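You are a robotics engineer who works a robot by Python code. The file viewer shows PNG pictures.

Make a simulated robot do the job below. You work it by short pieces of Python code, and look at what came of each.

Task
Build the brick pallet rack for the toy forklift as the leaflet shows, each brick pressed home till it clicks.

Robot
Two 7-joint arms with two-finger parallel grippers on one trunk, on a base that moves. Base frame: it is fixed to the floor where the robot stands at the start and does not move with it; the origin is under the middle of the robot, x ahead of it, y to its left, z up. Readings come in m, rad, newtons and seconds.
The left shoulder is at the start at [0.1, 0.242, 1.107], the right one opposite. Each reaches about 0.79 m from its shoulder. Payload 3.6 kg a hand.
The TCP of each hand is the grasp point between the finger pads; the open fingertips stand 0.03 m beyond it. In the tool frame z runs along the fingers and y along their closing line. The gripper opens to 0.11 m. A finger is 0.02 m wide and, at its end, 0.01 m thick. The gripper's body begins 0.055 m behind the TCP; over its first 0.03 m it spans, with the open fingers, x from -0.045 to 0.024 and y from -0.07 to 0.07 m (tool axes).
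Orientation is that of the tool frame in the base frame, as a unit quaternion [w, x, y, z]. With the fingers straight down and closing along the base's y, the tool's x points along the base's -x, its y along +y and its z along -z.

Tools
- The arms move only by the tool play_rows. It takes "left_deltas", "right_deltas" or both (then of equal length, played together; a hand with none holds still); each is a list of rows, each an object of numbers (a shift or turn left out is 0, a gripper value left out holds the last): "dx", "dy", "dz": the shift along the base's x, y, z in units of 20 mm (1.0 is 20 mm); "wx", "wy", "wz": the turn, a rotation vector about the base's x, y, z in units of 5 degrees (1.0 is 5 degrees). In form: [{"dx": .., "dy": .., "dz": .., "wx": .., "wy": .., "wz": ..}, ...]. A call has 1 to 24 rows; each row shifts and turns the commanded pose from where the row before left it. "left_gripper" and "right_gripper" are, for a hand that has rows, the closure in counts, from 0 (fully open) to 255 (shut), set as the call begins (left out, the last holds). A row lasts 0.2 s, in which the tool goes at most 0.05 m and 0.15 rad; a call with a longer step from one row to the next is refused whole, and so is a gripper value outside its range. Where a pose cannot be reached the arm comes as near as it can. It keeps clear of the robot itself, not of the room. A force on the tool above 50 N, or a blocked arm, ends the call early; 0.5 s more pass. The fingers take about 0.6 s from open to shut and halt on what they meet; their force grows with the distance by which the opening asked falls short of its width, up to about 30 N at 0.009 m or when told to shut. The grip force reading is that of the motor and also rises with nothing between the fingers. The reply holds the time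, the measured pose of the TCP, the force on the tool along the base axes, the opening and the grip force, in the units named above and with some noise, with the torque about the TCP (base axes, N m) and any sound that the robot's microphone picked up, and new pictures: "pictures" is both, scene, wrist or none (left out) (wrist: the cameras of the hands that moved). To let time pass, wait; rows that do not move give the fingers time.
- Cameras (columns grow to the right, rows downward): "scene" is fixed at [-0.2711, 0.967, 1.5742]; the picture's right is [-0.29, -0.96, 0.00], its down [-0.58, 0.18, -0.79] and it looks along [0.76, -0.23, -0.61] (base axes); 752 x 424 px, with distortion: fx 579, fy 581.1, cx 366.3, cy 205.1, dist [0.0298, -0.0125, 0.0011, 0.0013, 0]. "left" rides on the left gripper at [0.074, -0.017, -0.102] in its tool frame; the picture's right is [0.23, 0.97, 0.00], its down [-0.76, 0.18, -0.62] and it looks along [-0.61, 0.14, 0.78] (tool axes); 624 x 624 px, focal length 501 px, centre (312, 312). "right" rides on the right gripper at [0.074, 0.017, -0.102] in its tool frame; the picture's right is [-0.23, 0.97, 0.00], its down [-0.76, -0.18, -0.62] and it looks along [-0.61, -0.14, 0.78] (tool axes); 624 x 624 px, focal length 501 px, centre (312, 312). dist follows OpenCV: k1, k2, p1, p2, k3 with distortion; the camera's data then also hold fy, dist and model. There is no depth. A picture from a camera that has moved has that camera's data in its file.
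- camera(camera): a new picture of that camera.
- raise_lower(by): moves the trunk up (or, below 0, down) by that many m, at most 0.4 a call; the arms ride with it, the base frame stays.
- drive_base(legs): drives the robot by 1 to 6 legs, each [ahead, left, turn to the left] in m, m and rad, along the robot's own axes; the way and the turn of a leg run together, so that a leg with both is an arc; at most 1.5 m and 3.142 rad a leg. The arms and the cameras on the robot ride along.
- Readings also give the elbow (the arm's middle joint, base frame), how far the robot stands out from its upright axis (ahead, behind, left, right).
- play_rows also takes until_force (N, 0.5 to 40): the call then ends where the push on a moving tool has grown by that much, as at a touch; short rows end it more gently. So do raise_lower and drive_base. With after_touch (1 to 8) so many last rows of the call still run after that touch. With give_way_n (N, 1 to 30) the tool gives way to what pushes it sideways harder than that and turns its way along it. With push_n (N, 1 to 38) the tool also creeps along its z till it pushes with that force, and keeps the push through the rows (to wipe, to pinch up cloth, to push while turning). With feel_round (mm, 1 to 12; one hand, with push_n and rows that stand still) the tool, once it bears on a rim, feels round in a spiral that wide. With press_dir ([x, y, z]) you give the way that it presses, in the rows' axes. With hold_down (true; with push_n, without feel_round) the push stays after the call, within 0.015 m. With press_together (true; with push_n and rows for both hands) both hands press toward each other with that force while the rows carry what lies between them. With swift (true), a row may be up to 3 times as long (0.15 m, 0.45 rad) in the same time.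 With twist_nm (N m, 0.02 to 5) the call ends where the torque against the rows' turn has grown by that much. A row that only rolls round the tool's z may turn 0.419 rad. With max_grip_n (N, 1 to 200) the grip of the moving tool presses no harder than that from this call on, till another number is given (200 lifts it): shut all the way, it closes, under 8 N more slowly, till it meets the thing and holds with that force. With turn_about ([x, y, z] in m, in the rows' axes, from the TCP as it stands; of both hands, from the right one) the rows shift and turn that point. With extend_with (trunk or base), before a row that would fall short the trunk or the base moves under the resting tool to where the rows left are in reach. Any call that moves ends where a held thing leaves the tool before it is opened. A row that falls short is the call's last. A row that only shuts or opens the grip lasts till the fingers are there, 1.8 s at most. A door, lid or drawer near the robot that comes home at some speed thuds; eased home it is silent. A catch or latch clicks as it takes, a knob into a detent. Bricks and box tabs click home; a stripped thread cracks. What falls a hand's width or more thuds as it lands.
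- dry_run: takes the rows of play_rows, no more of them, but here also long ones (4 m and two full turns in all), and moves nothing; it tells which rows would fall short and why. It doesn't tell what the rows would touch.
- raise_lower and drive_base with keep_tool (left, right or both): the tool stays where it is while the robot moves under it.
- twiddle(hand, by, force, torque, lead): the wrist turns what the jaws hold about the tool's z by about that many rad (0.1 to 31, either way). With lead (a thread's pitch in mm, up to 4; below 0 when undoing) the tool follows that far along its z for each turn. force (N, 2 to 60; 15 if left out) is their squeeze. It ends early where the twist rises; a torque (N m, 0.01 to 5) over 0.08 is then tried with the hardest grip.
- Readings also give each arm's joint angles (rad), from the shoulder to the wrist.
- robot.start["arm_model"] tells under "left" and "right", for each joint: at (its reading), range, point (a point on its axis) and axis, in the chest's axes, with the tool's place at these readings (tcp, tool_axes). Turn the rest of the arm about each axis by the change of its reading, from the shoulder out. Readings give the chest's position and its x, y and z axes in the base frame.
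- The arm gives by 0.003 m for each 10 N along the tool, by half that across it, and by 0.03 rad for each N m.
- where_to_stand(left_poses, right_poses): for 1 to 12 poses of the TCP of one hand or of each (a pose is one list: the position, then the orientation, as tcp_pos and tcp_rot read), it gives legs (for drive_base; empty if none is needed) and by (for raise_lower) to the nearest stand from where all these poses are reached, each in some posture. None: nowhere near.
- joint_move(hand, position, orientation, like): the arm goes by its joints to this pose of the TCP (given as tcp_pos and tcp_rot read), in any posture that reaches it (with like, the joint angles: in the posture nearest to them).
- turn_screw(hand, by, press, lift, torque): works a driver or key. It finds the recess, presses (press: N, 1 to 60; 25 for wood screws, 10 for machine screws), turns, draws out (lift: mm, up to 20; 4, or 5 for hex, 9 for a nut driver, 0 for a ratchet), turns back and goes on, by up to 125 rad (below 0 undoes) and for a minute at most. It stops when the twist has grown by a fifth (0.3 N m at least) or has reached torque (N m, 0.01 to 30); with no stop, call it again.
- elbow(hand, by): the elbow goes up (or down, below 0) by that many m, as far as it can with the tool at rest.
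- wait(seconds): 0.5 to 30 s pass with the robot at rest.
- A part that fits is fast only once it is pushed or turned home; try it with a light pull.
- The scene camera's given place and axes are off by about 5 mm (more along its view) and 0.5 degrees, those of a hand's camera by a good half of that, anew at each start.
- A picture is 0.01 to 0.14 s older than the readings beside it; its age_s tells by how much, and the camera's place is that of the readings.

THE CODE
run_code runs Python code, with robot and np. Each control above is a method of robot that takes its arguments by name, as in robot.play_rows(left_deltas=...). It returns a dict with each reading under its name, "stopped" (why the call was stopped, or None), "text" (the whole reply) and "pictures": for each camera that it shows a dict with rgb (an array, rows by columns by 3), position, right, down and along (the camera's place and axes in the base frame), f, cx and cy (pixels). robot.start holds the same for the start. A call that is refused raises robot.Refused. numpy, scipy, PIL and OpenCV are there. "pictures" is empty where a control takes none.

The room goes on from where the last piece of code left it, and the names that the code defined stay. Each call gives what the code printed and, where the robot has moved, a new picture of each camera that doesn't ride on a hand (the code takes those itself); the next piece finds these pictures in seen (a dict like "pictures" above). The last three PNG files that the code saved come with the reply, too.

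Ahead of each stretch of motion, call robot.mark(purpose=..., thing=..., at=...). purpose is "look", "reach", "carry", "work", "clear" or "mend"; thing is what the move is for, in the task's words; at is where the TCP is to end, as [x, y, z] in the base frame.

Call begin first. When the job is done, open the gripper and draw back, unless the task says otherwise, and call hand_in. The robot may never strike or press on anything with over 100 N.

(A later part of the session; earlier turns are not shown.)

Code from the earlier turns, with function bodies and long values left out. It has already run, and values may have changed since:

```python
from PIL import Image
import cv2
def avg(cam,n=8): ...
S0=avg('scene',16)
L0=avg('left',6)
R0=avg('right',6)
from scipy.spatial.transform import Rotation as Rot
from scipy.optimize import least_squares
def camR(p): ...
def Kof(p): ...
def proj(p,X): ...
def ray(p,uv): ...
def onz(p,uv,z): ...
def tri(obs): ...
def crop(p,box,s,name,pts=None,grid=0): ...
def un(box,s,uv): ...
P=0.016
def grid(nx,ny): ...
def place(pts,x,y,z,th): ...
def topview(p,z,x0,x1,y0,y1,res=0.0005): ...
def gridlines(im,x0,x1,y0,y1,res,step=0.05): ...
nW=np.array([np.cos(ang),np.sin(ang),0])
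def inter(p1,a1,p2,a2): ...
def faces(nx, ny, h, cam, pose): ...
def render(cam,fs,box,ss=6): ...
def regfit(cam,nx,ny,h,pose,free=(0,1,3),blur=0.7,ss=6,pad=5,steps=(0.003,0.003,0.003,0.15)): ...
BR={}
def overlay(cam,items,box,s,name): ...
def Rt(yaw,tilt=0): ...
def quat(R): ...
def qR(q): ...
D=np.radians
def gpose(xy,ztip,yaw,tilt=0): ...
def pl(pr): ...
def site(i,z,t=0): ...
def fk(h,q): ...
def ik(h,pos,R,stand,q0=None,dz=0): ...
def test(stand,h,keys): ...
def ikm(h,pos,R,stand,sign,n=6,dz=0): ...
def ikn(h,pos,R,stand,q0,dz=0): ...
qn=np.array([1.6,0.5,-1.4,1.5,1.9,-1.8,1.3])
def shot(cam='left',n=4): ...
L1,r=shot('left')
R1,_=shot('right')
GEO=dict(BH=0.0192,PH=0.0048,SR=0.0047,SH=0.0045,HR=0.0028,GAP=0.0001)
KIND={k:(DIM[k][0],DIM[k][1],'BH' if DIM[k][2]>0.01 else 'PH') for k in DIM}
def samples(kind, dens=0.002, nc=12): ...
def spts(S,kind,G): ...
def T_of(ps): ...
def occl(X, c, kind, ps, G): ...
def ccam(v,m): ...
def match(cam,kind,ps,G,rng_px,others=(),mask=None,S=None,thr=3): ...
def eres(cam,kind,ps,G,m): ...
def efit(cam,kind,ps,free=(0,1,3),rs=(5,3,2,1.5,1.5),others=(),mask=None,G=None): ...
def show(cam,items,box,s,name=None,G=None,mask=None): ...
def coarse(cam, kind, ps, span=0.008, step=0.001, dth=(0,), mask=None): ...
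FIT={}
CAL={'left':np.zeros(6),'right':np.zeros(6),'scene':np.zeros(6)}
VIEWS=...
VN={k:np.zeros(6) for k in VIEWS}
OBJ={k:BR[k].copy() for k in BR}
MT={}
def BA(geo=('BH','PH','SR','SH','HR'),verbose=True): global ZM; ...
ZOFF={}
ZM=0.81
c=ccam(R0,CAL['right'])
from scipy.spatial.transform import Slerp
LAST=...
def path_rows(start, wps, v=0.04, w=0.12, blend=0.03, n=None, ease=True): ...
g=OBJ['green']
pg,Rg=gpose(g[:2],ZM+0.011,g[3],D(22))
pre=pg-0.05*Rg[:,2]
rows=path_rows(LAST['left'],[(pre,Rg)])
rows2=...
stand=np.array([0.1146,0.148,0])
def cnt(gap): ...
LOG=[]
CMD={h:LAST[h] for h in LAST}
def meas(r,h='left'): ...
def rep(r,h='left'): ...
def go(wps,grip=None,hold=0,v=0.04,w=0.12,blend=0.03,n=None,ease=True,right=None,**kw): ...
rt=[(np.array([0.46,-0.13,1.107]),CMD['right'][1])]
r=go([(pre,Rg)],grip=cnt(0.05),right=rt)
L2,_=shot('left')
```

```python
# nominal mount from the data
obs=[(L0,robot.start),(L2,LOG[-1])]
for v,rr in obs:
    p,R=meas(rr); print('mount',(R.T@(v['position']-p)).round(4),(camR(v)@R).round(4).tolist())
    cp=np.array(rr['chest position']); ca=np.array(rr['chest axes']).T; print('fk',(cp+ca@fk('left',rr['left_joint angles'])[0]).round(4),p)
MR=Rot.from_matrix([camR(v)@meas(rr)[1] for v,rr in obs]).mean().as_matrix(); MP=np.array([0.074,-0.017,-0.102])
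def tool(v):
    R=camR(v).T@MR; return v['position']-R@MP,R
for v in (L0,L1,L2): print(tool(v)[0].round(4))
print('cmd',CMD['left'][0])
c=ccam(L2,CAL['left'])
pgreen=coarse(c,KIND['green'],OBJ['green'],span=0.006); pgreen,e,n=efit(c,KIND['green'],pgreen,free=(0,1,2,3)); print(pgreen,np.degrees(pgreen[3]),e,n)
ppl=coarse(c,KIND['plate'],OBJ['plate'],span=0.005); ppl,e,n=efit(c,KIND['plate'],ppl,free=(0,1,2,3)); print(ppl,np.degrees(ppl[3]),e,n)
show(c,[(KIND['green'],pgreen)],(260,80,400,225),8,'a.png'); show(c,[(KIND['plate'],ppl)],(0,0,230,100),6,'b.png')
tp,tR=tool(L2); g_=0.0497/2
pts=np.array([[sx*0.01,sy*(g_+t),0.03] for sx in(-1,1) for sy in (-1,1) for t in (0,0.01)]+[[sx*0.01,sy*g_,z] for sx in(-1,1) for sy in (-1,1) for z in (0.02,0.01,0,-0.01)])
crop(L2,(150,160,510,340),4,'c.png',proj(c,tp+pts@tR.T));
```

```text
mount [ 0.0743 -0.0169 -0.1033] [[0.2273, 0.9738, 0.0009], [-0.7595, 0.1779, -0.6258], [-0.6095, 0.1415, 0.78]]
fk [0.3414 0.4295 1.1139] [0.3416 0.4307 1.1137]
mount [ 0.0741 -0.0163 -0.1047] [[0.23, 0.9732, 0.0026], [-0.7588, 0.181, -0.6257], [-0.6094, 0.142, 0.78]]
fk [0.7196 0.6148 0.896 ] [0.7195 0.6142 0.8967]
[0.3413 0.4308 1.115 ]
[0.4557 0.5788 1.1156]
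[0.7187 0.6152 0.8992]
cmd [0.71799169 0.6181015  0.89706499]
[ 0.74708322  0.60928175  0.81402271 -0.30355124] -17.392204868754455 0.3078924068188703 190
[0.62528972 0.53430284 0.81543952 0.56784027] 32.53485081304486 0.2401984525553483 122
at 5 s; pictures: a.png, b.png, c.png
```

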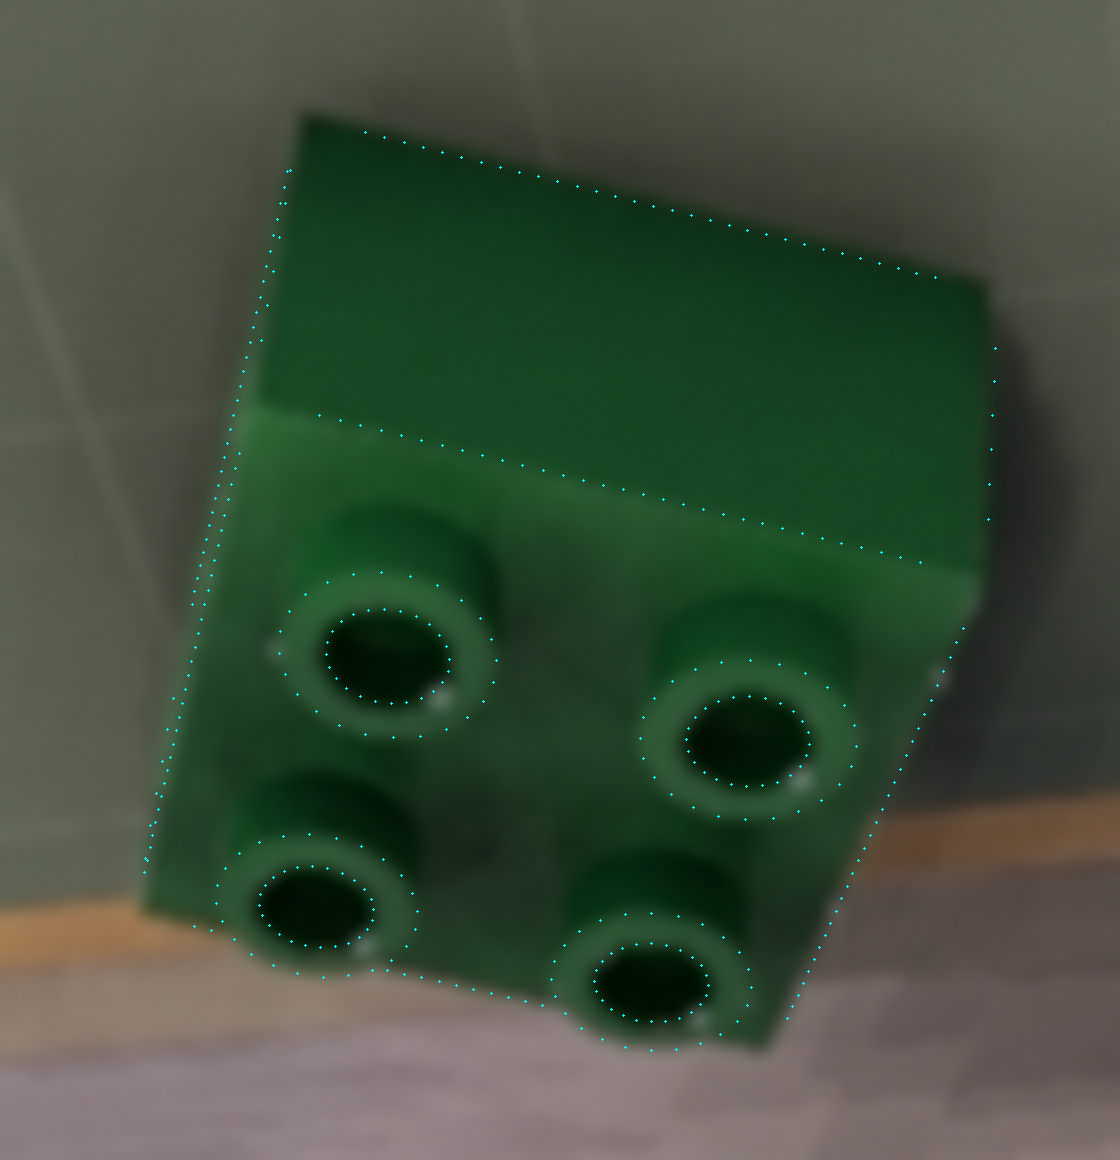

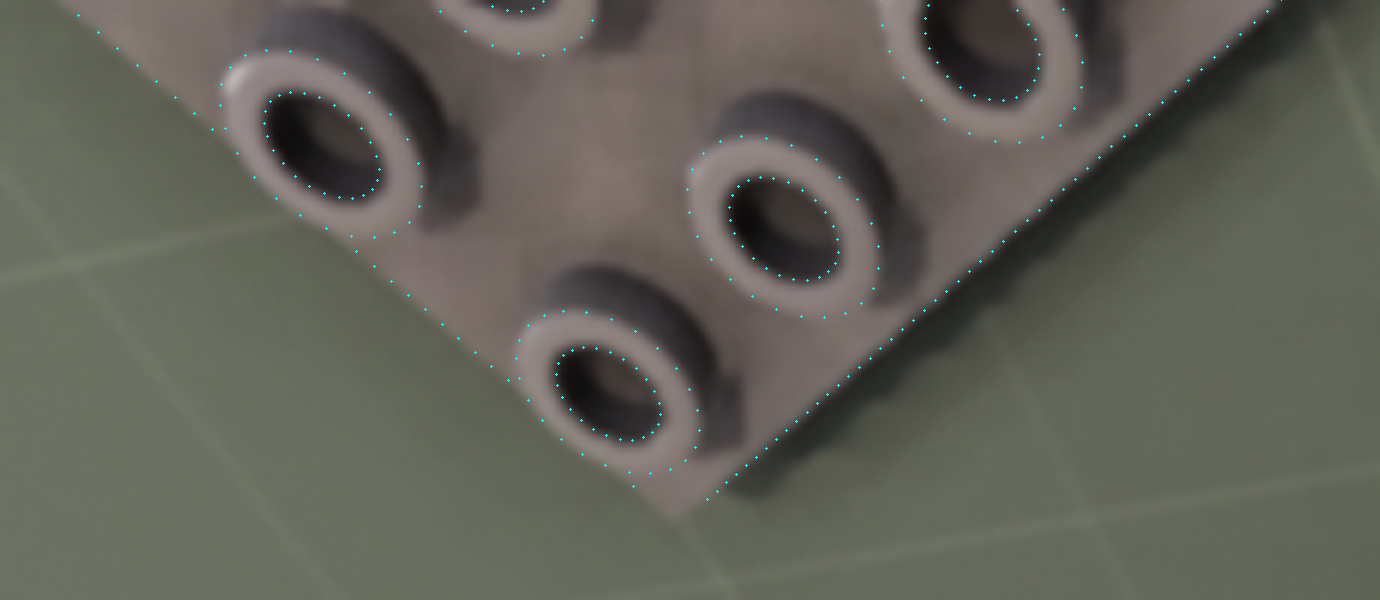

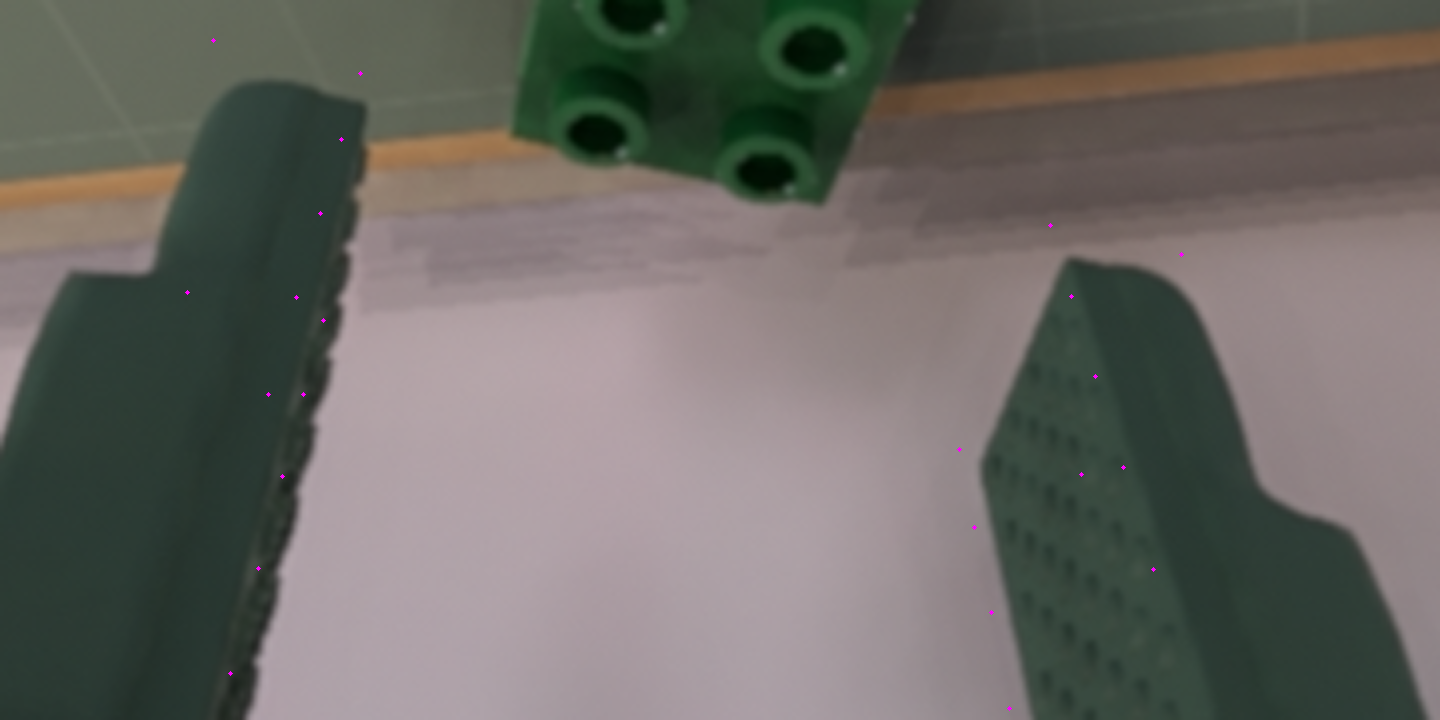

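```python
MP=np.array([0.074,-0.017,-0.1038])
def gam(im,g=0.6): return (255*(im/255.)**g).astype(np.uint8)
a=crop(L1,(90,145,150,240),10,None); b=crop(L1,(475,230,535,325),10,None)
Image.fromarray(gam(np.hstack([a,b]))).save('a.png')
```

```text
at 5 s; pictures: a.png
```

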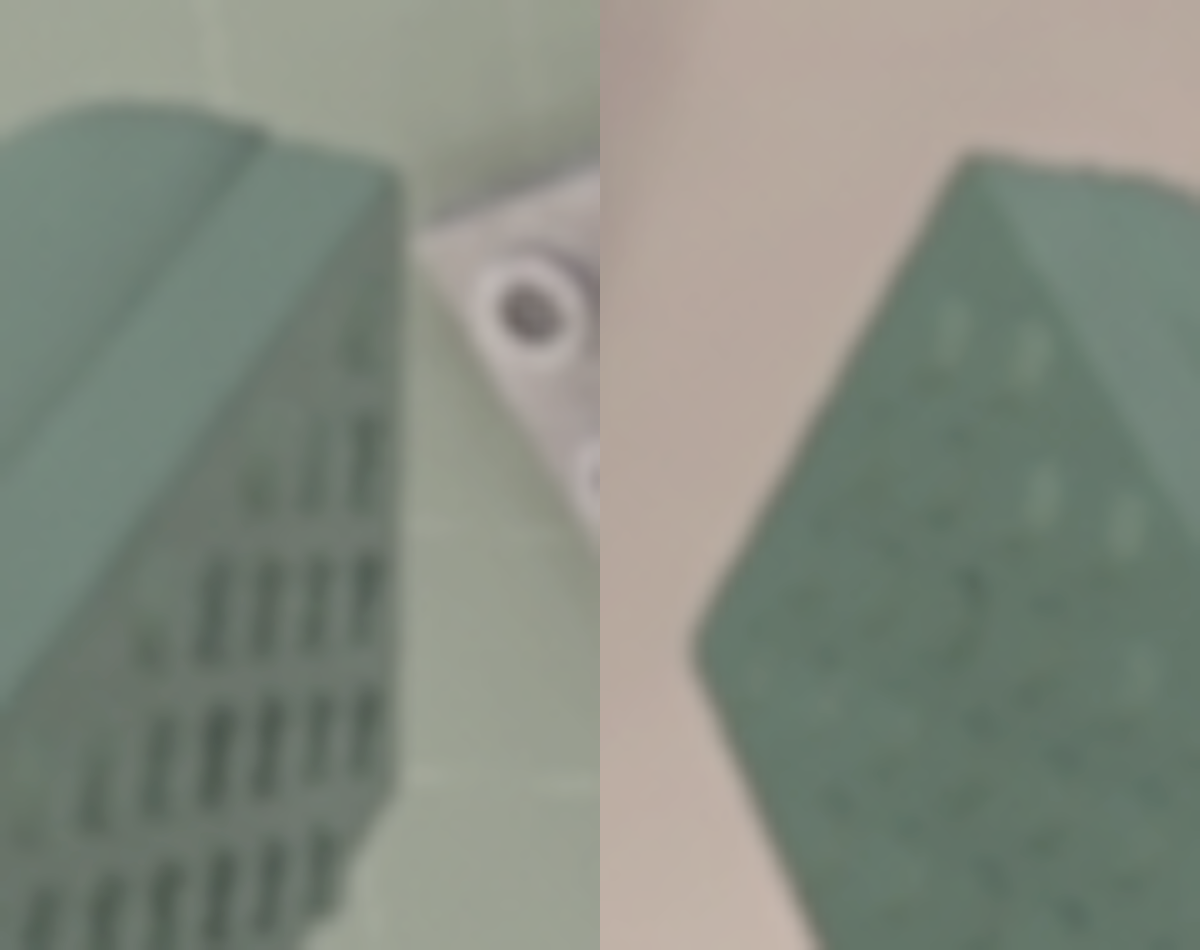

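```python
FING=[(0.11,1,-1,un((90,145),10,(406,168))),(0.11,-1,-1,un((90,145),10,(400,790))),(0.11,1,1,un((475,230),10,(366,146))),(0.11,-1,1,un((475,230),10,(87,652))),
      (0.0497,1,-1,un((150,160),4,(366,102))),(0.0497,1,1,un((150,160),4,(1070,256))),(0.0497,-1,1,un((150,160),4,(979,465)))]
TC=dict(position=MP,right=MR[0],down=MR[1],along=MR[2],f=501.,cx=312.,cy=312.)
FP=np.array([0.0095,0.0003,0.03])
def fres(m,fp):
    c=ccam(TC,m); return np.concatenate([proj(c,[sx*fp[0],sy*(g/2+fp[1]),fp[2]])[0]-uv for g,sx,sy,uv in FING])
r=least_squares(lambda x:np.r_[fres(x[:6],x[6:])/0.4,x[:6]/([.003]*3+[D(.3)]*3),(x[6:]-FP)/[.001,.0005,.001]],np.r_[np.zeros(6),FP],x_scale=.001)
print((r.x[:3]*1000).round(2),np.degrees(r.x[3:6]).round(2),r.x[6:],fres(r.x[:6],r.x[6:]).round(1))
def BA(geo=('BH','PH','SR','SH','HR'),verbose=True,nfev=25):
    global ZM,FP
    ok=sorted({k for n,k in MT}); vk=sorted({n for n,k in MT}); ck=list(CAL)
    x0=np.r_[ZM,[GEO[g] for g in geo],np.concatenate([CAL[c] for c in ck]),np.concatenate([VN[n] for n in vk]),np.concatenate([OBJ[k][[0,1,3]] for k in ok]),FP]
    i1=1+len(geo); i2=i1+6*len(ck); i3=i2+6*len(vk)
    sig={'left':[.003]*3+[D(.3)]*3,'right':[.003]*3+[D(.3)]*3,'scene':[.005,.005,.008]+[D(.5)]*3}
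    def unp(x):
        G=dict(GEO); G.update(zip(geo,x[1:i1]))
        return x[0],G,dict(zip(ck,x[i1:i2].reshape(-1,6))),dict(zip(vk,x[i2:i3].reshape(-1,6))),dict(zip(ok,x[i3:-3].reshape(-1,3)))
    def f(x):
        z,G,C,V,O=unp(x); out=[]; cams={n:ccam(VIEWS[n][1],C[VIEWS[n][0]]+V[n]) for n in vk}
        for (n,k),m in MT.items():
            o=O[k]; e=eres(cams[n],KIND[k],[o[0],o[1],z+ZOFF.get(k,0),o[2]],G,m)
            e=np.sign(e)*np.sqrt(0.25*np.log1p((e/0.5)**2)); out.append(e/0.3*min(1,np.sqrt(40/max(len(e),1)))*(0.4 if n=='S0' else 1))
        for c in ck: out.append(C[c]/sig[c])
        for n in vk: out.append(V[n]/np.array([.0007]*3+[.001]*3))
        out+=[fres(C['left'],x[-3:])/0.5,(x[-3:]-[0.0095,0.0003,0.03])/[.001,.0005,.001]]
        return np.concatenate(out)
    r=least_squares(f,x0,x_scale=0.001,max_nfev=nfev)
    z,G,C,V,O=unp(r.x); ZM=z; GEO.update(G); CAL.update(C); VN.update(V); FP=r.x[-3:]
    for k in ok: OBJ[k]=np.array([O[k][0],O[k][1],z+ZOFF.get(k,0),O[k][2]])
    sd=np.sqrt(np.diag(np.linalg.pinv(r.jac.T@r.jac)))
    if verbose:
        print('cost',round(r.cost,1),'ZM',round(z,4),'+-',sd[0].round(4),{g:round(float(G[g])*1000,2) for g in geo},'FP',FP.round(4))
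        for i,c in enumerate(ck): print(c,(C[c][:3]*1000).round(1),np.degrees(C[c][3:]).round(2),'sd',(sd[i1+6*i:i1+6*i+6]*[1000,1000,1000,57,57,57]).round(2))
        print({n:(V[n]*1000).round(1).tolist() for n in vk})
VIEWS['L2']=('left',L2,['green','plate']); VN['L2']=np.zeros(6)
MT['L2','green']=match(c,KIND['green'],pgreen,GEO,1.5); MT['L2','plate']=match(c,KIND['plate'],ppl,GEO,1.5)
BA(); print(OBJ['green'],OBJ['plate'])
```

```text
[-3.13 -1.16  2.87] [0.02 0.08 0.08] [0.00967656 0.00095965 0.02967126] [-0.1 -0.2  0.  -0.1  0.1 -0.  -0.1 -0.4  0.1  0.2 -0.5 -0.1  0.4  0.7]
cost 352.3 ZM 0.8118 +- 0.001 {'BH': 18.08, 'PH': 5.68, 'SR': 4.66, 'SH': 4.29, 'HR': 2.74} FP [0.0097 0.0009 0.03  ]
left [-2.6 -2.6  3. ] [0.51 0.27 0.17] sd [0.25 0.59 0.79 0.08 0.08 0.06]
right [-0.3 -0.3 -7.6] [-0.09  0.05  0.04] sd [1.33 1.33 1.22 0.13 0.15 0.15]
scene [2.7 4.  8.3] [0.   0.24 0.24] sd [2.14 2.08 1.82 0.11 0.11 0.09]
{'L0': [0.0, 0.5, -0.6, 0.2, 0.3, 0.5], 'L1': [0.1, 0.1, 0.3, 0.1, 0.2, -0.1], 'L2': [-0.1, -0.7, 0.5, -0.0, -0.3, -0.3], 'R1': [-0.0, -0.0, -0.4, -0.1, 0.0, 0.0], 'S0': [0.1, 0.1, 0.1, 0.0, 0.1, 0.1]}
[ 0.74471832  0.60832052  0.81179225 -0.30261193] [0.62374553 0.53288897 0.81179225 0.56703273]
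at 5 s; pictures: none, as the robot has not moved
```

```python
GEO['BH']=0.018
def sync(v,vn=None):
    # take the tool position from a picture's own pose, keep the commanded turn
    vv=v if vn is None else ccam(v,vn)
    p,R=tool(vv); print('sync shift mm',((p-CMD['left'][0])*1000).round(1),'deg',np.degrees(Rot.from_matrix(R@CMD['left'][1].T).as_rotvec()).round(2)); CMD['left']=(p,CMD['left'][1])
sync(L2,VN['L2'])
g=OBJ['green']; fw=np.array([np.cos(g[3]),np.sin(g[3])])
pg,Rg=gpose(g[:2]+0.0025*fw,ZM+0.0097,g[3],D(22))
r=go([(pg,Rg)],v=0.012,until_force=5)
L3,_=shot('left'); Image.fromarray(L3['rgb']).save('a.png')
c=ccam(L3,CAL['left']); ps,e,n=efit(c,KIND['green'],OBJ['green'],free=(0,1,2,3),rs=(8,5,3,2,1.5)); print(ps,e,n); print(tool(L3)[0],pg)
show(c,[(KIND['green'],ps)],(200,140,460,330),5,'b.png');
```

```text
sync shift mm [ 1.4 -3.2 -0.4] deg [-0.18  0.23 -0.07]
t 8.1 tcp [0.7332 0.6136 0.8511] err mm [-3.2  2.7  1.8] deg [-0.28  0.13  0.18] F [-0.6, 0.8, -0.5] M [-0.04, 0.01, 0.03] gap 0.0497 gf 0.0 stop None
   >> left joints allow a turn about the tool's z of: [2.967, -3.316]
[ 0.74540465  0.60859945  0.81078542 -0.30278286] 0.32212059050699077 178
[0.73365771 0.61438593 0.85051351] [0.73637717 0.61092463 0.84930777]
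at 8 s; pictures: scene, a.png, b.png
```

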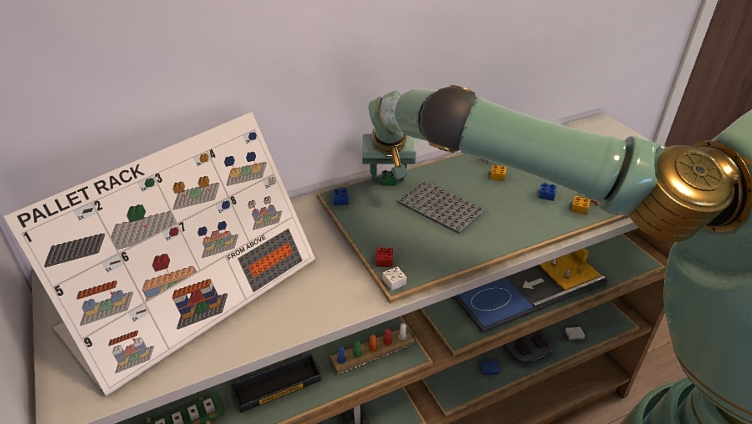

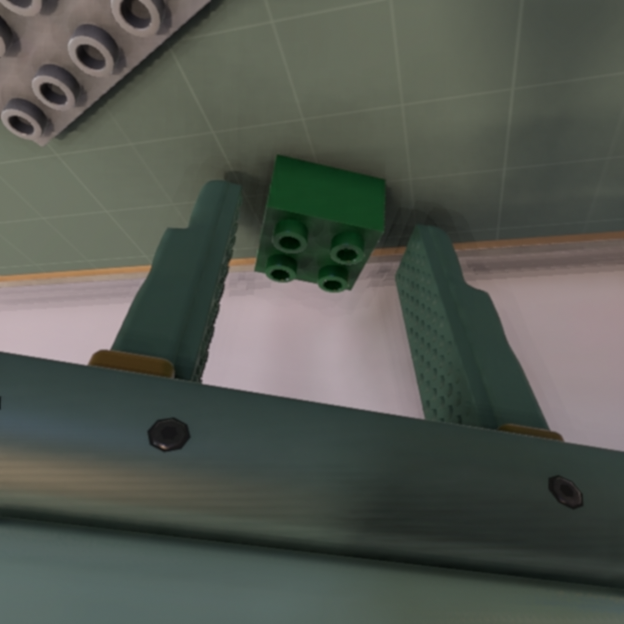

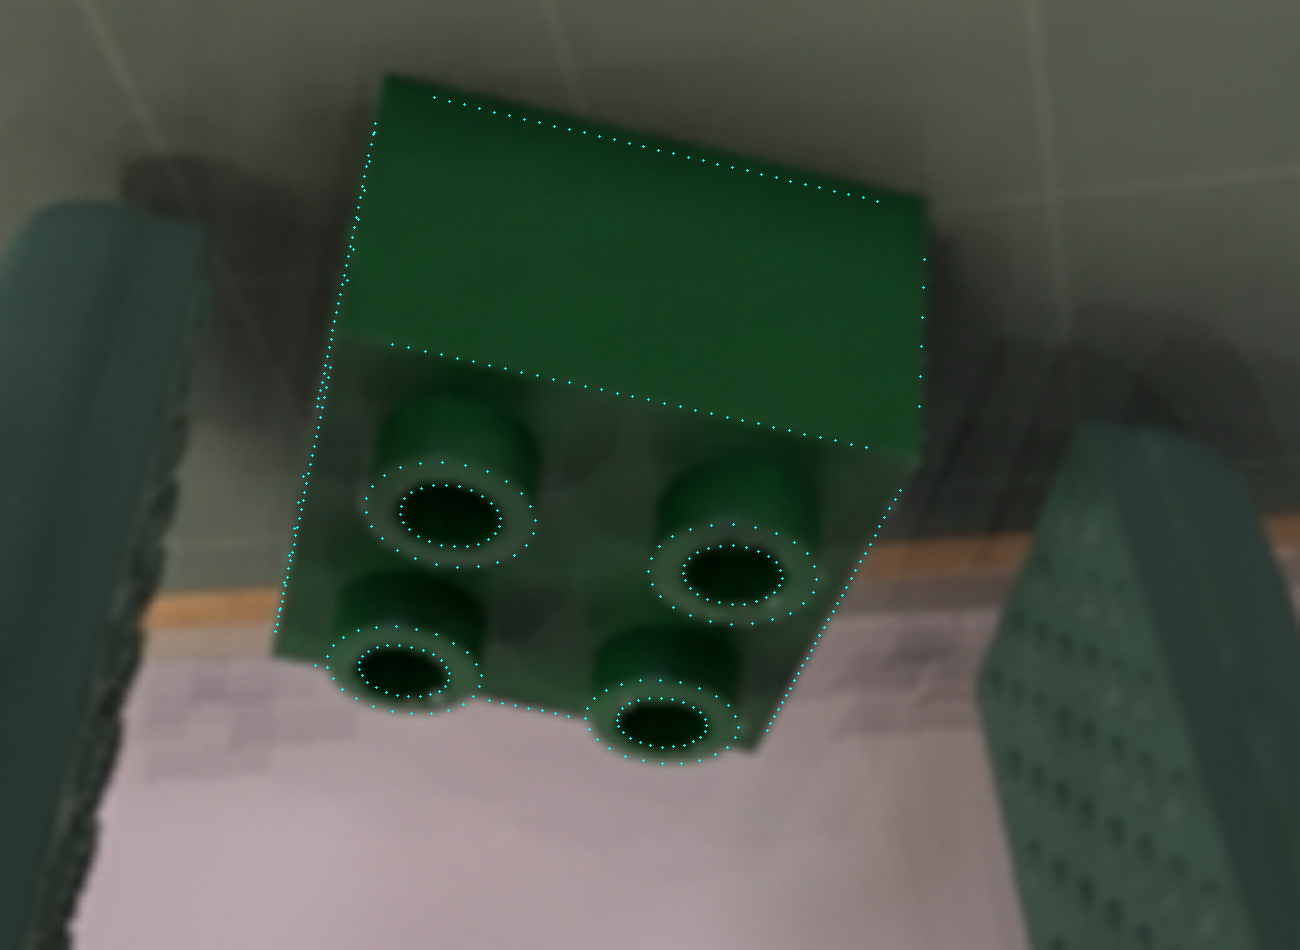

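```python
CMD['left']=(CMD['left'][0]+np.array([-0.0014,0.0032,0.0004]),CMD['left'][1])
L3b,_=shot('left',2); print(tool(L3b)[0],CMD['left'][0])
for bh in (0.018,0.0186,0.0192,0.0198):
    G=dict(GEO,BH=bh); ps,e,n=efit(c,KIND['green'],ps,free=(0,1,2,3),rs=(3,2,1.5),G=G); print(bh,ps.round(4),e,n)
GEO['BH']=0.0192
def intool(v,ps):
    tp,tR=tool(v); R,t=T_of(ps); return tR.T@(t-tp),tR.T@R
ps,e,n=efit(c,KIND['green'],ps,free=(0,1,2,3),rs=(3,2,1.5)); tp,tR=tool(L3); tip=tp+0.03*tR[:,2]
print('tip in brick frame mm',(T_of(ps)[0].T@(tip-ps[:3])*1000).round(1))
```

```text
[0.73365771 0.61438593 0.85051351] [0.73497717 0.61412463 0.84970777]
0.018 [ 0.7454  0.6086  0.8108 -0.3031] 0.3216783880789692 178
0.0186 [ 0.7443  0.6088  0.8109 -0.3056] 0.39663624121395513 192
0.0192 [ 0.7454  0.6086  0.8096 -0.3028] 0.2882192512761484 192
0.0198 [ 0.746   0.6085  0.8086 -0.3014] 0.3623797048405651 191
tip in brick frame mm [-1.8  1.9 13.1]
at 8 s; pictures: none, as the robot has not moved
```

```python
d=T_of(ps)[0]@np.array([0.004,-0.0019,-0.0031])
r=go([(CMD['left'][0]+d,CMD['left'][1])],n=2,until_force=5)
r=go([],grip=255,hold=2)
L4,_=shot('left'); c=ccam(L4,CAL['left'])
def fingermask(gap,grow=0.0015):
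    c=ccam(TC,CAL['left']); m=np.zeros((624,624),np.uint8)
    for sy in (-1,1):
        for (z0,z1,t,w) in [(0.03,0.0,0.011,0.0105),(0.01,-0.056,0.022,0.0125)]:
            pts=[[sx*(w+grow),sy*(gap/2+tt),z] for sx in(-1,1) for tt in (0.0005-grow*.3,t+grow) for z in (z0+grow,z1)]
            cv2.fillConvexPoly(m,cv2.convexHull(np.round(proj(c,pts)).astype(np.int32)),1)
    cv2.fillConvexPoly(m,np.array([[0,348],[624,446],[624,624],[0,624]]),1)
    return m>0
mk=fingermask(0.031)
ps,e,n=efit(c,KIND['green'],ps,free=range(4),rs=(8,5,3,2,1.5),mask=mk); ps6,e6,_=efit(c,KIND['green'],np.r_[ps,0,0],free=range(6),rs=(2,1.5),mask=mk)
tp,tR=tool(L4); print(ps,e,n,ps6,e6); print('tip in brick',(T_of(ps)[0].T@(tp+0.03*tR[:,2]-ps[:3])*1000).round(1), tp-CMD['left'][0])
show(c,[(KIND['green'],ps)],(200,140,460,330),5,'b.png');
```

```text
t 8.8 tcp [0.7376 0.6105 0.848 ] err mm [-0.6 -0.6  1.4] deg [-0.28  0.13  0.18] F [0.4, -0.4, 0.2] M [-0.01, -0.01, -0.02] gap 0.0497 gf 0.0 stop None
   >> left joints allow a turn about the tool's z of: [2.967, -3.316]
t 9.7 tcp [0.7371 0.61   0.8478] err mm [-1.1 -1.1  1.2] deg [-0.28  0.13  0.18] F [0.3, 0.4, -0.1] M [0.01, -0.02, 0.0] gap 0.0307 gf 29.8 stop None
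   >> left joints allow a turn about the tool's z of: [2.967, -3.316]
[ 0.74693861  0.6075662   0.81026821 -0.30489543] 0.3122007147334444 133 [ 0.74679567  0.60767889  0.81030066 -0.30240931  0.00313139  0.00749218] 0.2765589862107537
tip in brick [ 2.3 -0.2  9.4] [ 0.00028654 -0.00102591  0.00090505]
at 10 s; pictures: scene, b.png
```

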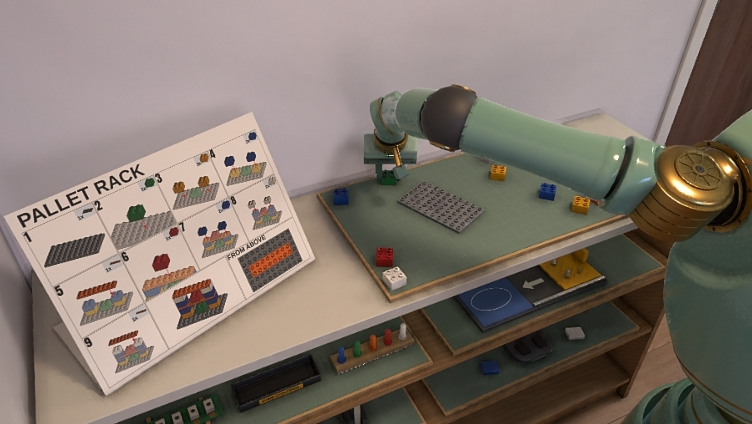

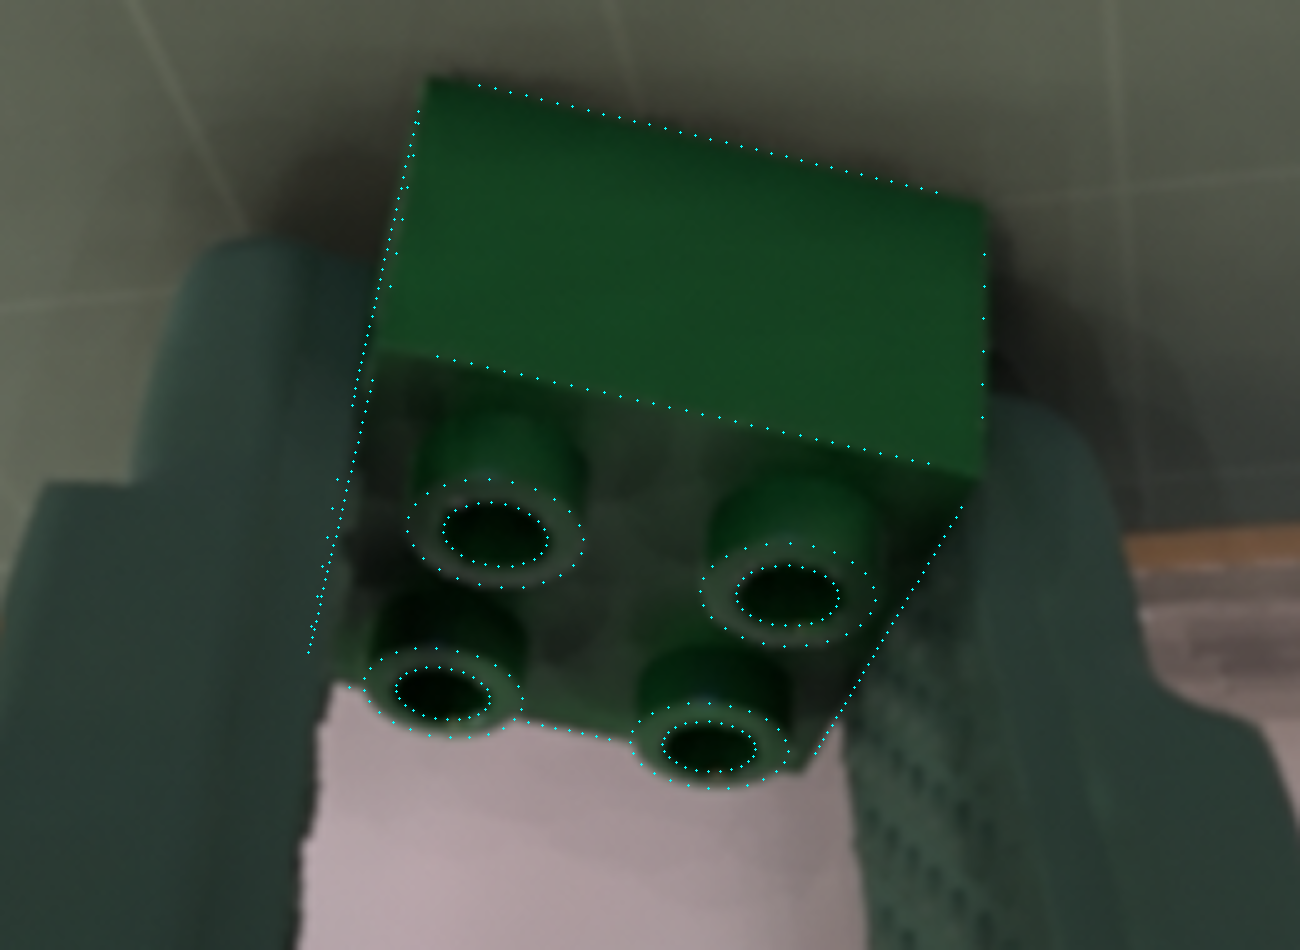

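```python
HELD=dict(k='green',t=intool(L4,ps)[0],R=intool(L4,ps)[1],tilt=D(22))
def toolfor(bpos,yaw,held=None):
    held=held or HELD; R=Rt(yaw,held['tilt']); return np.array(bpos)-R@held['t'],R
def sitepos(i,z):
    o=OBJ['plate']; return np.array([o[0]+i*P*np.cos(o[3]),o[1]+i*P*np.sin(o[3]),z])
ZM=0.811; ZP=ZM+0.006
hov=toolfor(sitepos(0,ZP+0.012),OBJ['plate'][3])
robot.mark(purpose='carry',thing='green brick',at=[float(x) for x in toolfor(sitepos(0,ZP),OBJ['plate'][3])[0]])
p0,R0_=CMD['left']
r=go([(p0+[-0.008,0,0.035],R0_),(hov[0]+[0,0,0.022],hov[1]),hov],v=0.03,hold=1)
L5,_=shot('left'); Image.fromarray(L5['rgb']).save('a.png'); print(tool(L5)[0]-CMD['left'][0])
```

```text
t 12.5 tcp [0.6164 0.5264 0.8655] err mm [ 0.1 -1.5 -0.7] deg [-0.1  -0.25  0.02] F [0.3, 0.2, -0.4] M [-0.01, 0.03, 0.0] gap 0.0307 gf 30.1 stop None
   >> left joints allow a turn about the tool's z of: [4.887, -1.047]
[ 0.00048518 -0.00103526 -0.00122188]
at 12 s; pictures: scene, a.png
```

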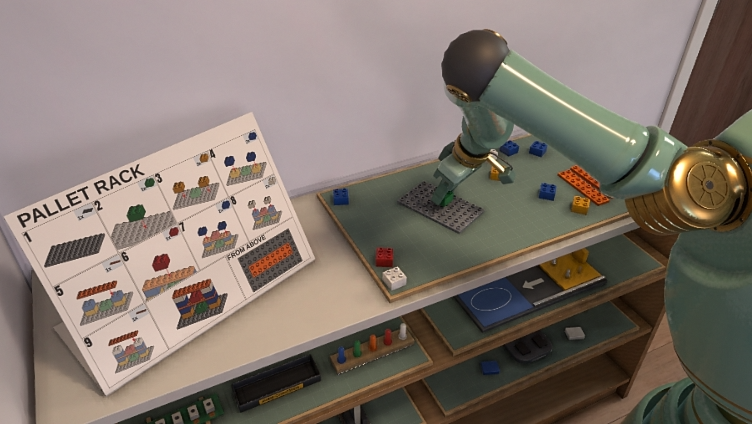

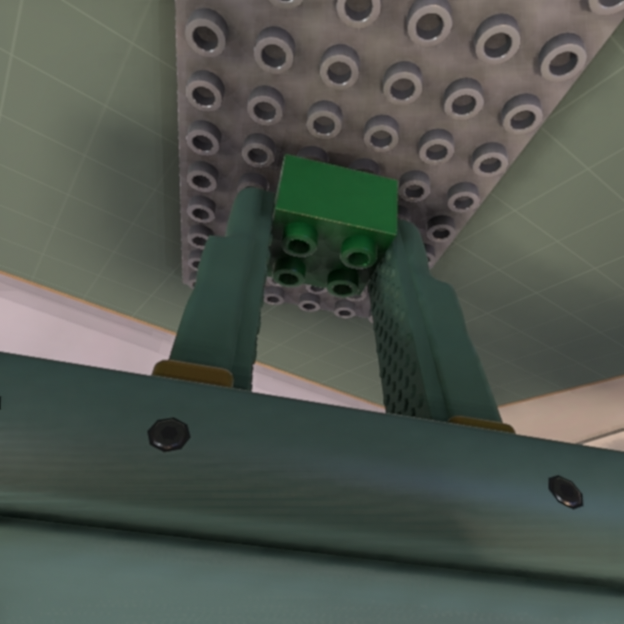

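```python
def heldpose(v,held=None):
    held=held or HELD; tp,tR=tool(v); t=tp+tR@held['t']; R=tR@held['R']; yaw=np.arctan2(R[1,0],R[0,0])
    rv=Rot.from_matrix(Rot.from_euler('z',-yaw).as_matrix()@R).as_rotvec(); return np.r_[t,yaw,rv[:2]]
c=ccam(L5,CAL['left']); mk=fingermask(0.031)
hb=heldpose(L5); print('pred',hb.round(4))
hb4,e,n=efit(c,KIND['green'],hb,free=range(4),rs=(3,2,1.5),mask=mk); print('held4',hb4.round(4),e,n)
hb6,e,n=efit(c,KIND['green'],hb,free=range(6),rs=(3,2,1.5),mask=mk); print('held6',hb6.round(4),e,n)
GEO['PH']=0.006
pp=OBJ['plate'].copy(); pp[2]=ZM
p4,e,n=efit(c,KIND['plate'],pp,free=range(4),rs=(8,5,3,2,1.5),mask=mk,others=[(KIND['green'],hb)]); print('plate4',p4.round(4),e,n)
p6,e,n=efit(c,KIND['plate'],np.r_[p4,0,0],free=range(6),rs=(3,2,1.5),mask=mk,others=[(KIND['green'],hb)]); print('plate6',p6.round(4),e,n)
for a,b in ((hb4,p4),(hb6,p6),(hb4,p6)):
    R,t=T_of(b); print('brick in plate',(R.T@(a[:3]-t)*1000).round(2),np.degrees(Rot.from_matrix(R.T@T_of(a)[0]).as_rotvec()).round(2))
show(c,[(KIND['green'],hb4),(KIND['plate'],p6)],(160,0,624,340),3,'a.png');
```

```text
pred [ 0.6242  0.5318  0.8278  0.5639  0.003  -0.0039]
held4 [ 0.6232  0.531   0.8287  0.5672  0.003  -0.0039] 0.3733667173375292 133
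held6 [ 0.6233  0.531   0.8284  0.5655 -0.0029  0.0148] 0.3733573752463418 130
plate4 [0.6247 0.533  0.8109 0.5674] 0.2607535338279474 696
plate6 [ 6.248e-01  5.331e-01  8.109e-01  5.672e-01  7.000e-04 -2.200e-03] 0.24301878346317052 698
brick in plate [-2.38 -0.9  17.82] [ 0.17 -0.22 -0.01]
brick in plate [-2.32 -1.   17.5 ] [-0.21  0.97 -0.1 ]
brick in plate [-2.42 -0.91 17.85] [ 0.13 -0.09 -0.  ]
at 12 s; pictures: a.png
```

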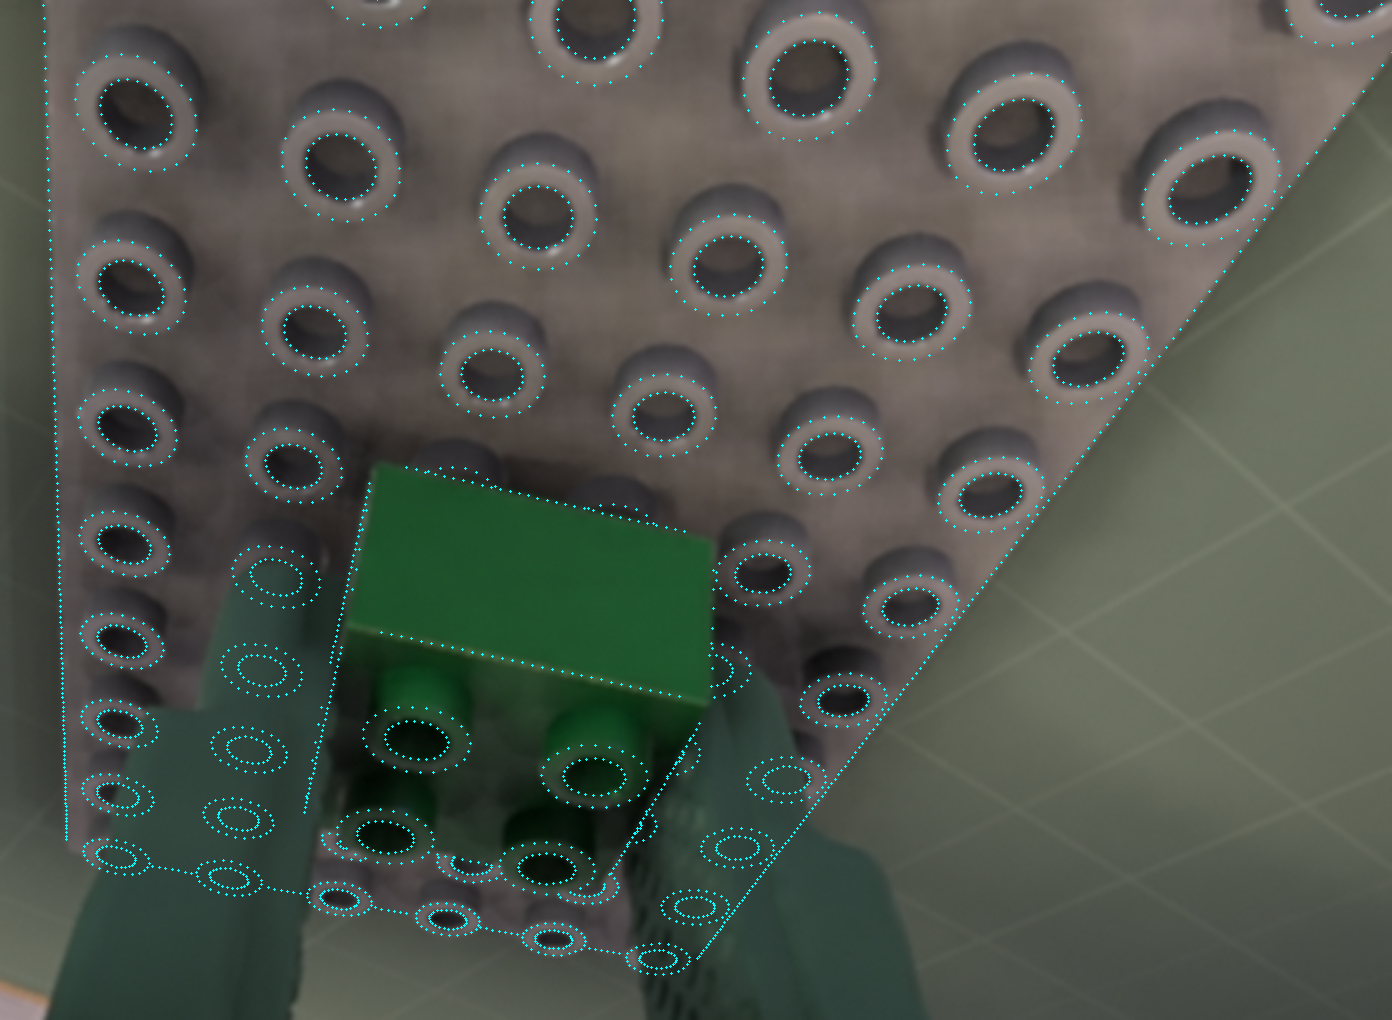

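```python
items=[]
for v,k,p0,mk_,oth in [(L2,'green',OBJ['green'],None,()),(L3,'green',OBJ['green'],None,()),(L5,'green',hb4,mk,()),(L5,'plate',p4,mk,[(KIND['green'],hb4)]),(L3,'plate',pp,None,()),(L2,'plate',pp,None,())]:
    cc=ccam(v,CAL['left']); q,e,n=efit(cc,KIND[k],p0[:4],free=range(4),rs=(8,5,3,2,1.5),mask=mk_,others=oth)
    items.append((cc,k,q,match(cc,KIND[k],q,GEO,2,oth,mk_)))
gk=['BH','SR','SH','HR','GAP']
def f(x):
    G=dict(GEO); G.update(zip(gk,x[:5])); return np.concatenate([eres(cc,KIND[k],x[5+4*i:9+4*i],G,m) for i,(cc,k,q,m) in enumerate(items)])
r=least_squares(f,np.r_[[GEO[g] for g in gk],np.concatenate([it[2] for it in items])],loss='cauchy',f_scale=0.4,x_scale=0.001)
print(dict(zip(gk,(r.x[:5]*1000).round(2)))); print(r.x[5:].reshape(-1,4).round(4))
GEO.update(zip(gk,r.x[:5]))
a,b=r.x[13:17],r.x[17:21]; R,t=T_of(b); print((R.T@(a[:3]-t)*1000).round(2))
```

```text
{'BH': np.float64(19.19), 'SR': np.float64(4.64), 'SH': np.float64(4.13), 'HR': np.float64(2.85), 'GAP': np.float64(0.19)}
[[ 0.746   0.6082  0.8104 -0.3024]
 [ 0.7448  0.6087  0.8101 -0.3025]
 [ 0.6227  0.5305  0.8293  0.5658]
 [ 0.6248  0.533   0.811   0.5672]
 [ 0.6226  0.5336  0.8118  0.5681]
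 [ 0.6235  0.5332  0.8128  0.5673]]
[-3.13 -1.05 18.32]
at 12 s; pictures: none, as the robot has not moved
```

```python
def lin(v,g):
    q=dict(v); q['rgb']=(255*(v['rgb']/255.)**g*(1.0 if g==1 else 2.0)).astype(np.float32); return q
for g in (0.6,1.0,2.2):
    for gap,sh in ((0.0001,0.0043),):
        G=dict(GEO,GAP=gap,SH=sh); out=[]
        for v in (L4,L5):
            cc=lin(ccam(v,CAL['left']),g); q,e,n=efit(cc,KIND['green'],heldpose(v),free=range(4),rs=(3,2,1.5),mask=mk,G=G)
            out.append(((intool(v,q)[0]*1000).round(2),round(e,2),n))
        print(g,out)
        cc=lin(ccam(L5,CAL['left']),g); q4,e,n=efit(cc,KIND['plate'],p4,free=range(4),rs=(3,2,1.5),mask=mk,others=[(KIND['green'],hb4)],G=G); print('   plate',q4.round(4),e,n)
        cc=lin(ccam(L3,CAL['left']),g); q4,e,n=efit(cc,KIND['green'],OBJ['green'],free=range(4),rs=(8,5,3,2,1.5),G=G); print('   L3',q4.round(4),e,n)
        cc=lin(ccam(L2,CAL['left']),g); q4,e,n=efit(cc,KIND['green'],OBJ['green'],free=range(4),rs=(8,5,3,2,1.5),G=G); print('   L2',q4.round(4),e,n)
```

```text
0.6 [(array([ 5.22,  0.34, 38.53]), np.float64(0.43), 134), (array([ 6.600e+00, -1.000e-02,  3.628e+01]), np.float64(0.36), 134)]
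   plate [0.6248 0.533  0.8108 0.5672] 0.1953813405419853 700
   L3 [ 0.7459  0.6085  0.8092 -0.3008] 0.3331980046538777 188
   L2 [ 0.7472  0.608   0.8089 -0.302 ] 0.34538043551207753 192
1.0 [(array([ 5.59,  0.24, 37.88]), np.float64(0.32), 134), (array([ 6.51,  0.04, 36.41]), np.float64(0.32), 134)]
   plate [0.6248 0.533  0.8108 0.5672] 0.1823321007359008 695
   L3 [ 0.7455  0.6086  0.8096 -0.3022] 0.263914148187795 192
   L2 [ 0.7465  0.6081  0.8097 -0.3022] 0.34238069351926675 191
2.2 [(array([ 6.02,  0.11, 37.19]), np.float64(0.2), 123), (array([ 6.2,  0.1, 37. ]), np.float64(0.36), 127)]
   plate [0.6247 0.533  0.8109 0.5672] 0.24717922143168441 693
   L3 [ 0.7447  0.6087  0.8101 -0.2994] 0.2395743830921452 186
   L2 [ 0.7456  0.6082  0.8107 -0.3016] 0.2466004194966313 189
at 12 s; pictures: none, as the robot has not moved
```

```python
GEO.update(GAP=0.0001,SH=0.0043,BH=0.0192)
def lc(v):
    q=ccam(v,CAL['left']); q['raw']=q['rgb']; x=(v['rgb']/255.)**2.2; q['rgb']=(x*500).astype(np.float32); return q
def vis(c): return dict(c,rgb=gam(c['raw'],0.8))
HELD['t']=np.array([0.0061,0.0001,0.0371])
def rel(a,b):
    R,t=T_of(b); return R.T@(a[:3]-t),Rot.from_matrix(R.T@T_of(a)[0]).as_rotvec()
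def look_place(v,i=0):
    c=lc(v); hb=heldpose(v); kd=KIND[HELD['k']]
    h4,e1,n1=efit(c,kd,hb,free=range(4),rs=(3,2,1.5),mask=mk)
    p4,e2,n2=efit(c,KIND['plate'],OBJ['plate'],free=range(4),rs=(8,5,3,2,1.5),mask=mk,others=[(kd,hb)])
    print('plate',p4.round(4),round(e2,2),n2)
    for nm,a in (('pred',hb),('fit',h4)):
        d,w=rel(a,p4); print(nm,((d-[i*P,0,0])*1000).round(2),np.degrees(w).round(2))
    return hb,h4,p4
hb,h4,p4=look_place(L5); OBJ['plate']=p4
d,w=rel(hb,p4); corr=T_of(p4)[0]@np.array([-d[0],-d[1],0.006+0.0058-d[2]])
r=go([(CMD['left'][0]+corr,CMD['left'][1])],n=2,until_force=4,hold=1)
L6,_=shot('left'); hb,h4,p4=look_place(L6); print(tool(L6)[0]-CMD['left'][0])
```

```text
plate [0.6247 0.533  0.8109 0.5672] 0.25 695
pred [-1.83 -0.85 17.43] [ 0.17 -0.22 -0.18]
fit [-1.94 -0.84 17.45] [ 0.17 -0.22  0.45]
t 13.2 tcp [0.617  0.5296 0.8613] err mm [-0.4  0.   0.7] deg [ 0.03 -0.21 -0.07] F [-0.4, -0.9, 0.2] M [0.01, 0.01, 0.03] gap 0.0307 gf 30.4 stop None
   >> left joints allow a turn about the tool's z of: [5.061, -1.047]
plate [0.6228 0.5336 0.8114 0.5678] 0.27 709
pred [ 0.73  0.82 13.37] [ 0.1  -0.26 -0.33]
fit [ 0.62  0.82 13.47] [ 0.1  -0.25  0.27]
[-0.00137898  0.00065229  0.00084381]
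at 13 s; pictures: scene
```

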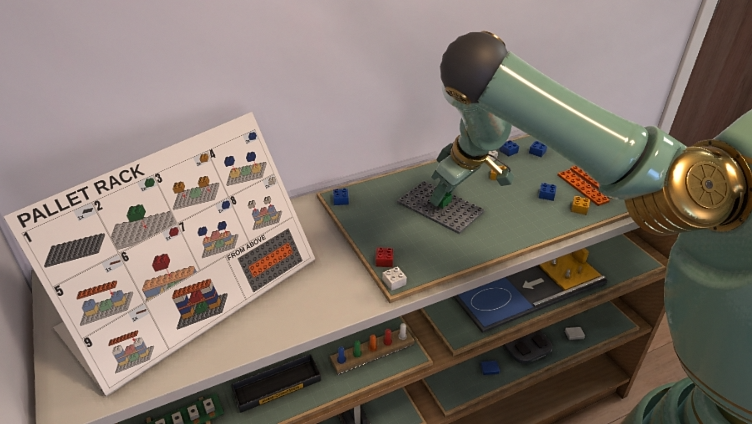

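```python
def rowsof(ds): return [dict(dx=float(d[0]/.02),dy=float(d[1]/.02),dz=float(d[2]/.02)) for d in ds]
d,w=rel(hb,p4); corr=T_of(p4)[0]@np.array([-d[0],-d[1],-0.002])
robot.mark(purpose='work',thing='green brick',at=[float(x) for x in CMD['left'][0]+corr+[0,0,-0.0054]])
ds=[corr]+[[0,0,-0.001]]*14
r=robot.play_rows(left_deltas=rowsof(ds),until_force=20); LOG.append(r); rep(r)
L7,_=shot('left'); CMDp=CMD['left']
def look_seated(v,i=0):
    c=lc(v); hb=heldpose(v); kd=KIND[HELD['k']]
    h4,e1,n1=efit(c,kd,hb,free=range(6),rs=(8,5,3,2,1.5),mask=mk)
    p4,e2,n2=efit(c,KIND['plate'],np.r_[OBJ['plate'][:4],0,0],free=range(6),rs=(8,5,3,2,1.5),mask=mk,others=[(kd,hb)])
    print('plate',p4.round(4),round(e2,2),n2)
    for nm,a in (('pred',hb),('fit',h4)):
        d,w=rel(a,p4); print(nm,((d-[i*P,0,0])*1000).round(2),np.degrees(w).round(2))
    return c,h4,p4
c,h4,p6=look_seated(L7); show(vis(c),[(KIND['green'],h4),(KIND['plate'],p6)],(200,60,480,330),4,'a.png');
```

```text
t 16.1 tcp [0.6174 0.5285 0.8572] err mm [ 0.  -1.1 -3.4] deg [ 0.33 -0.36 -0.15] F [-0.2, 0.7, 1.2] M [0.05, 0.01, 0.03] gap 0.0307 gf 29.4 stop stopped in row 12 (left hand): the force on the tool changed by as much as was asked; the commanded pose now lies on the row's line, as far along as the tool got
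   >> left joints allow a turn about the tool's z of: [5.061, -1.047] | stopped in row 12 (left hand): the force on the tool changed by as much as was asked; the commanded pose now lies on the row's line, as far along as the tool got
plate [ 0.6232  0.5323  0.8111  0.5643  0.0015 -0.003 ] 0.23 710
pred [1.21 0.12 8.29] [ 0.22 -0.38 -0.26]
fit [-1.99  0.14  9.86] [1.03 2.1  0.89]
at 16 s; pictures: scene, a.png
```

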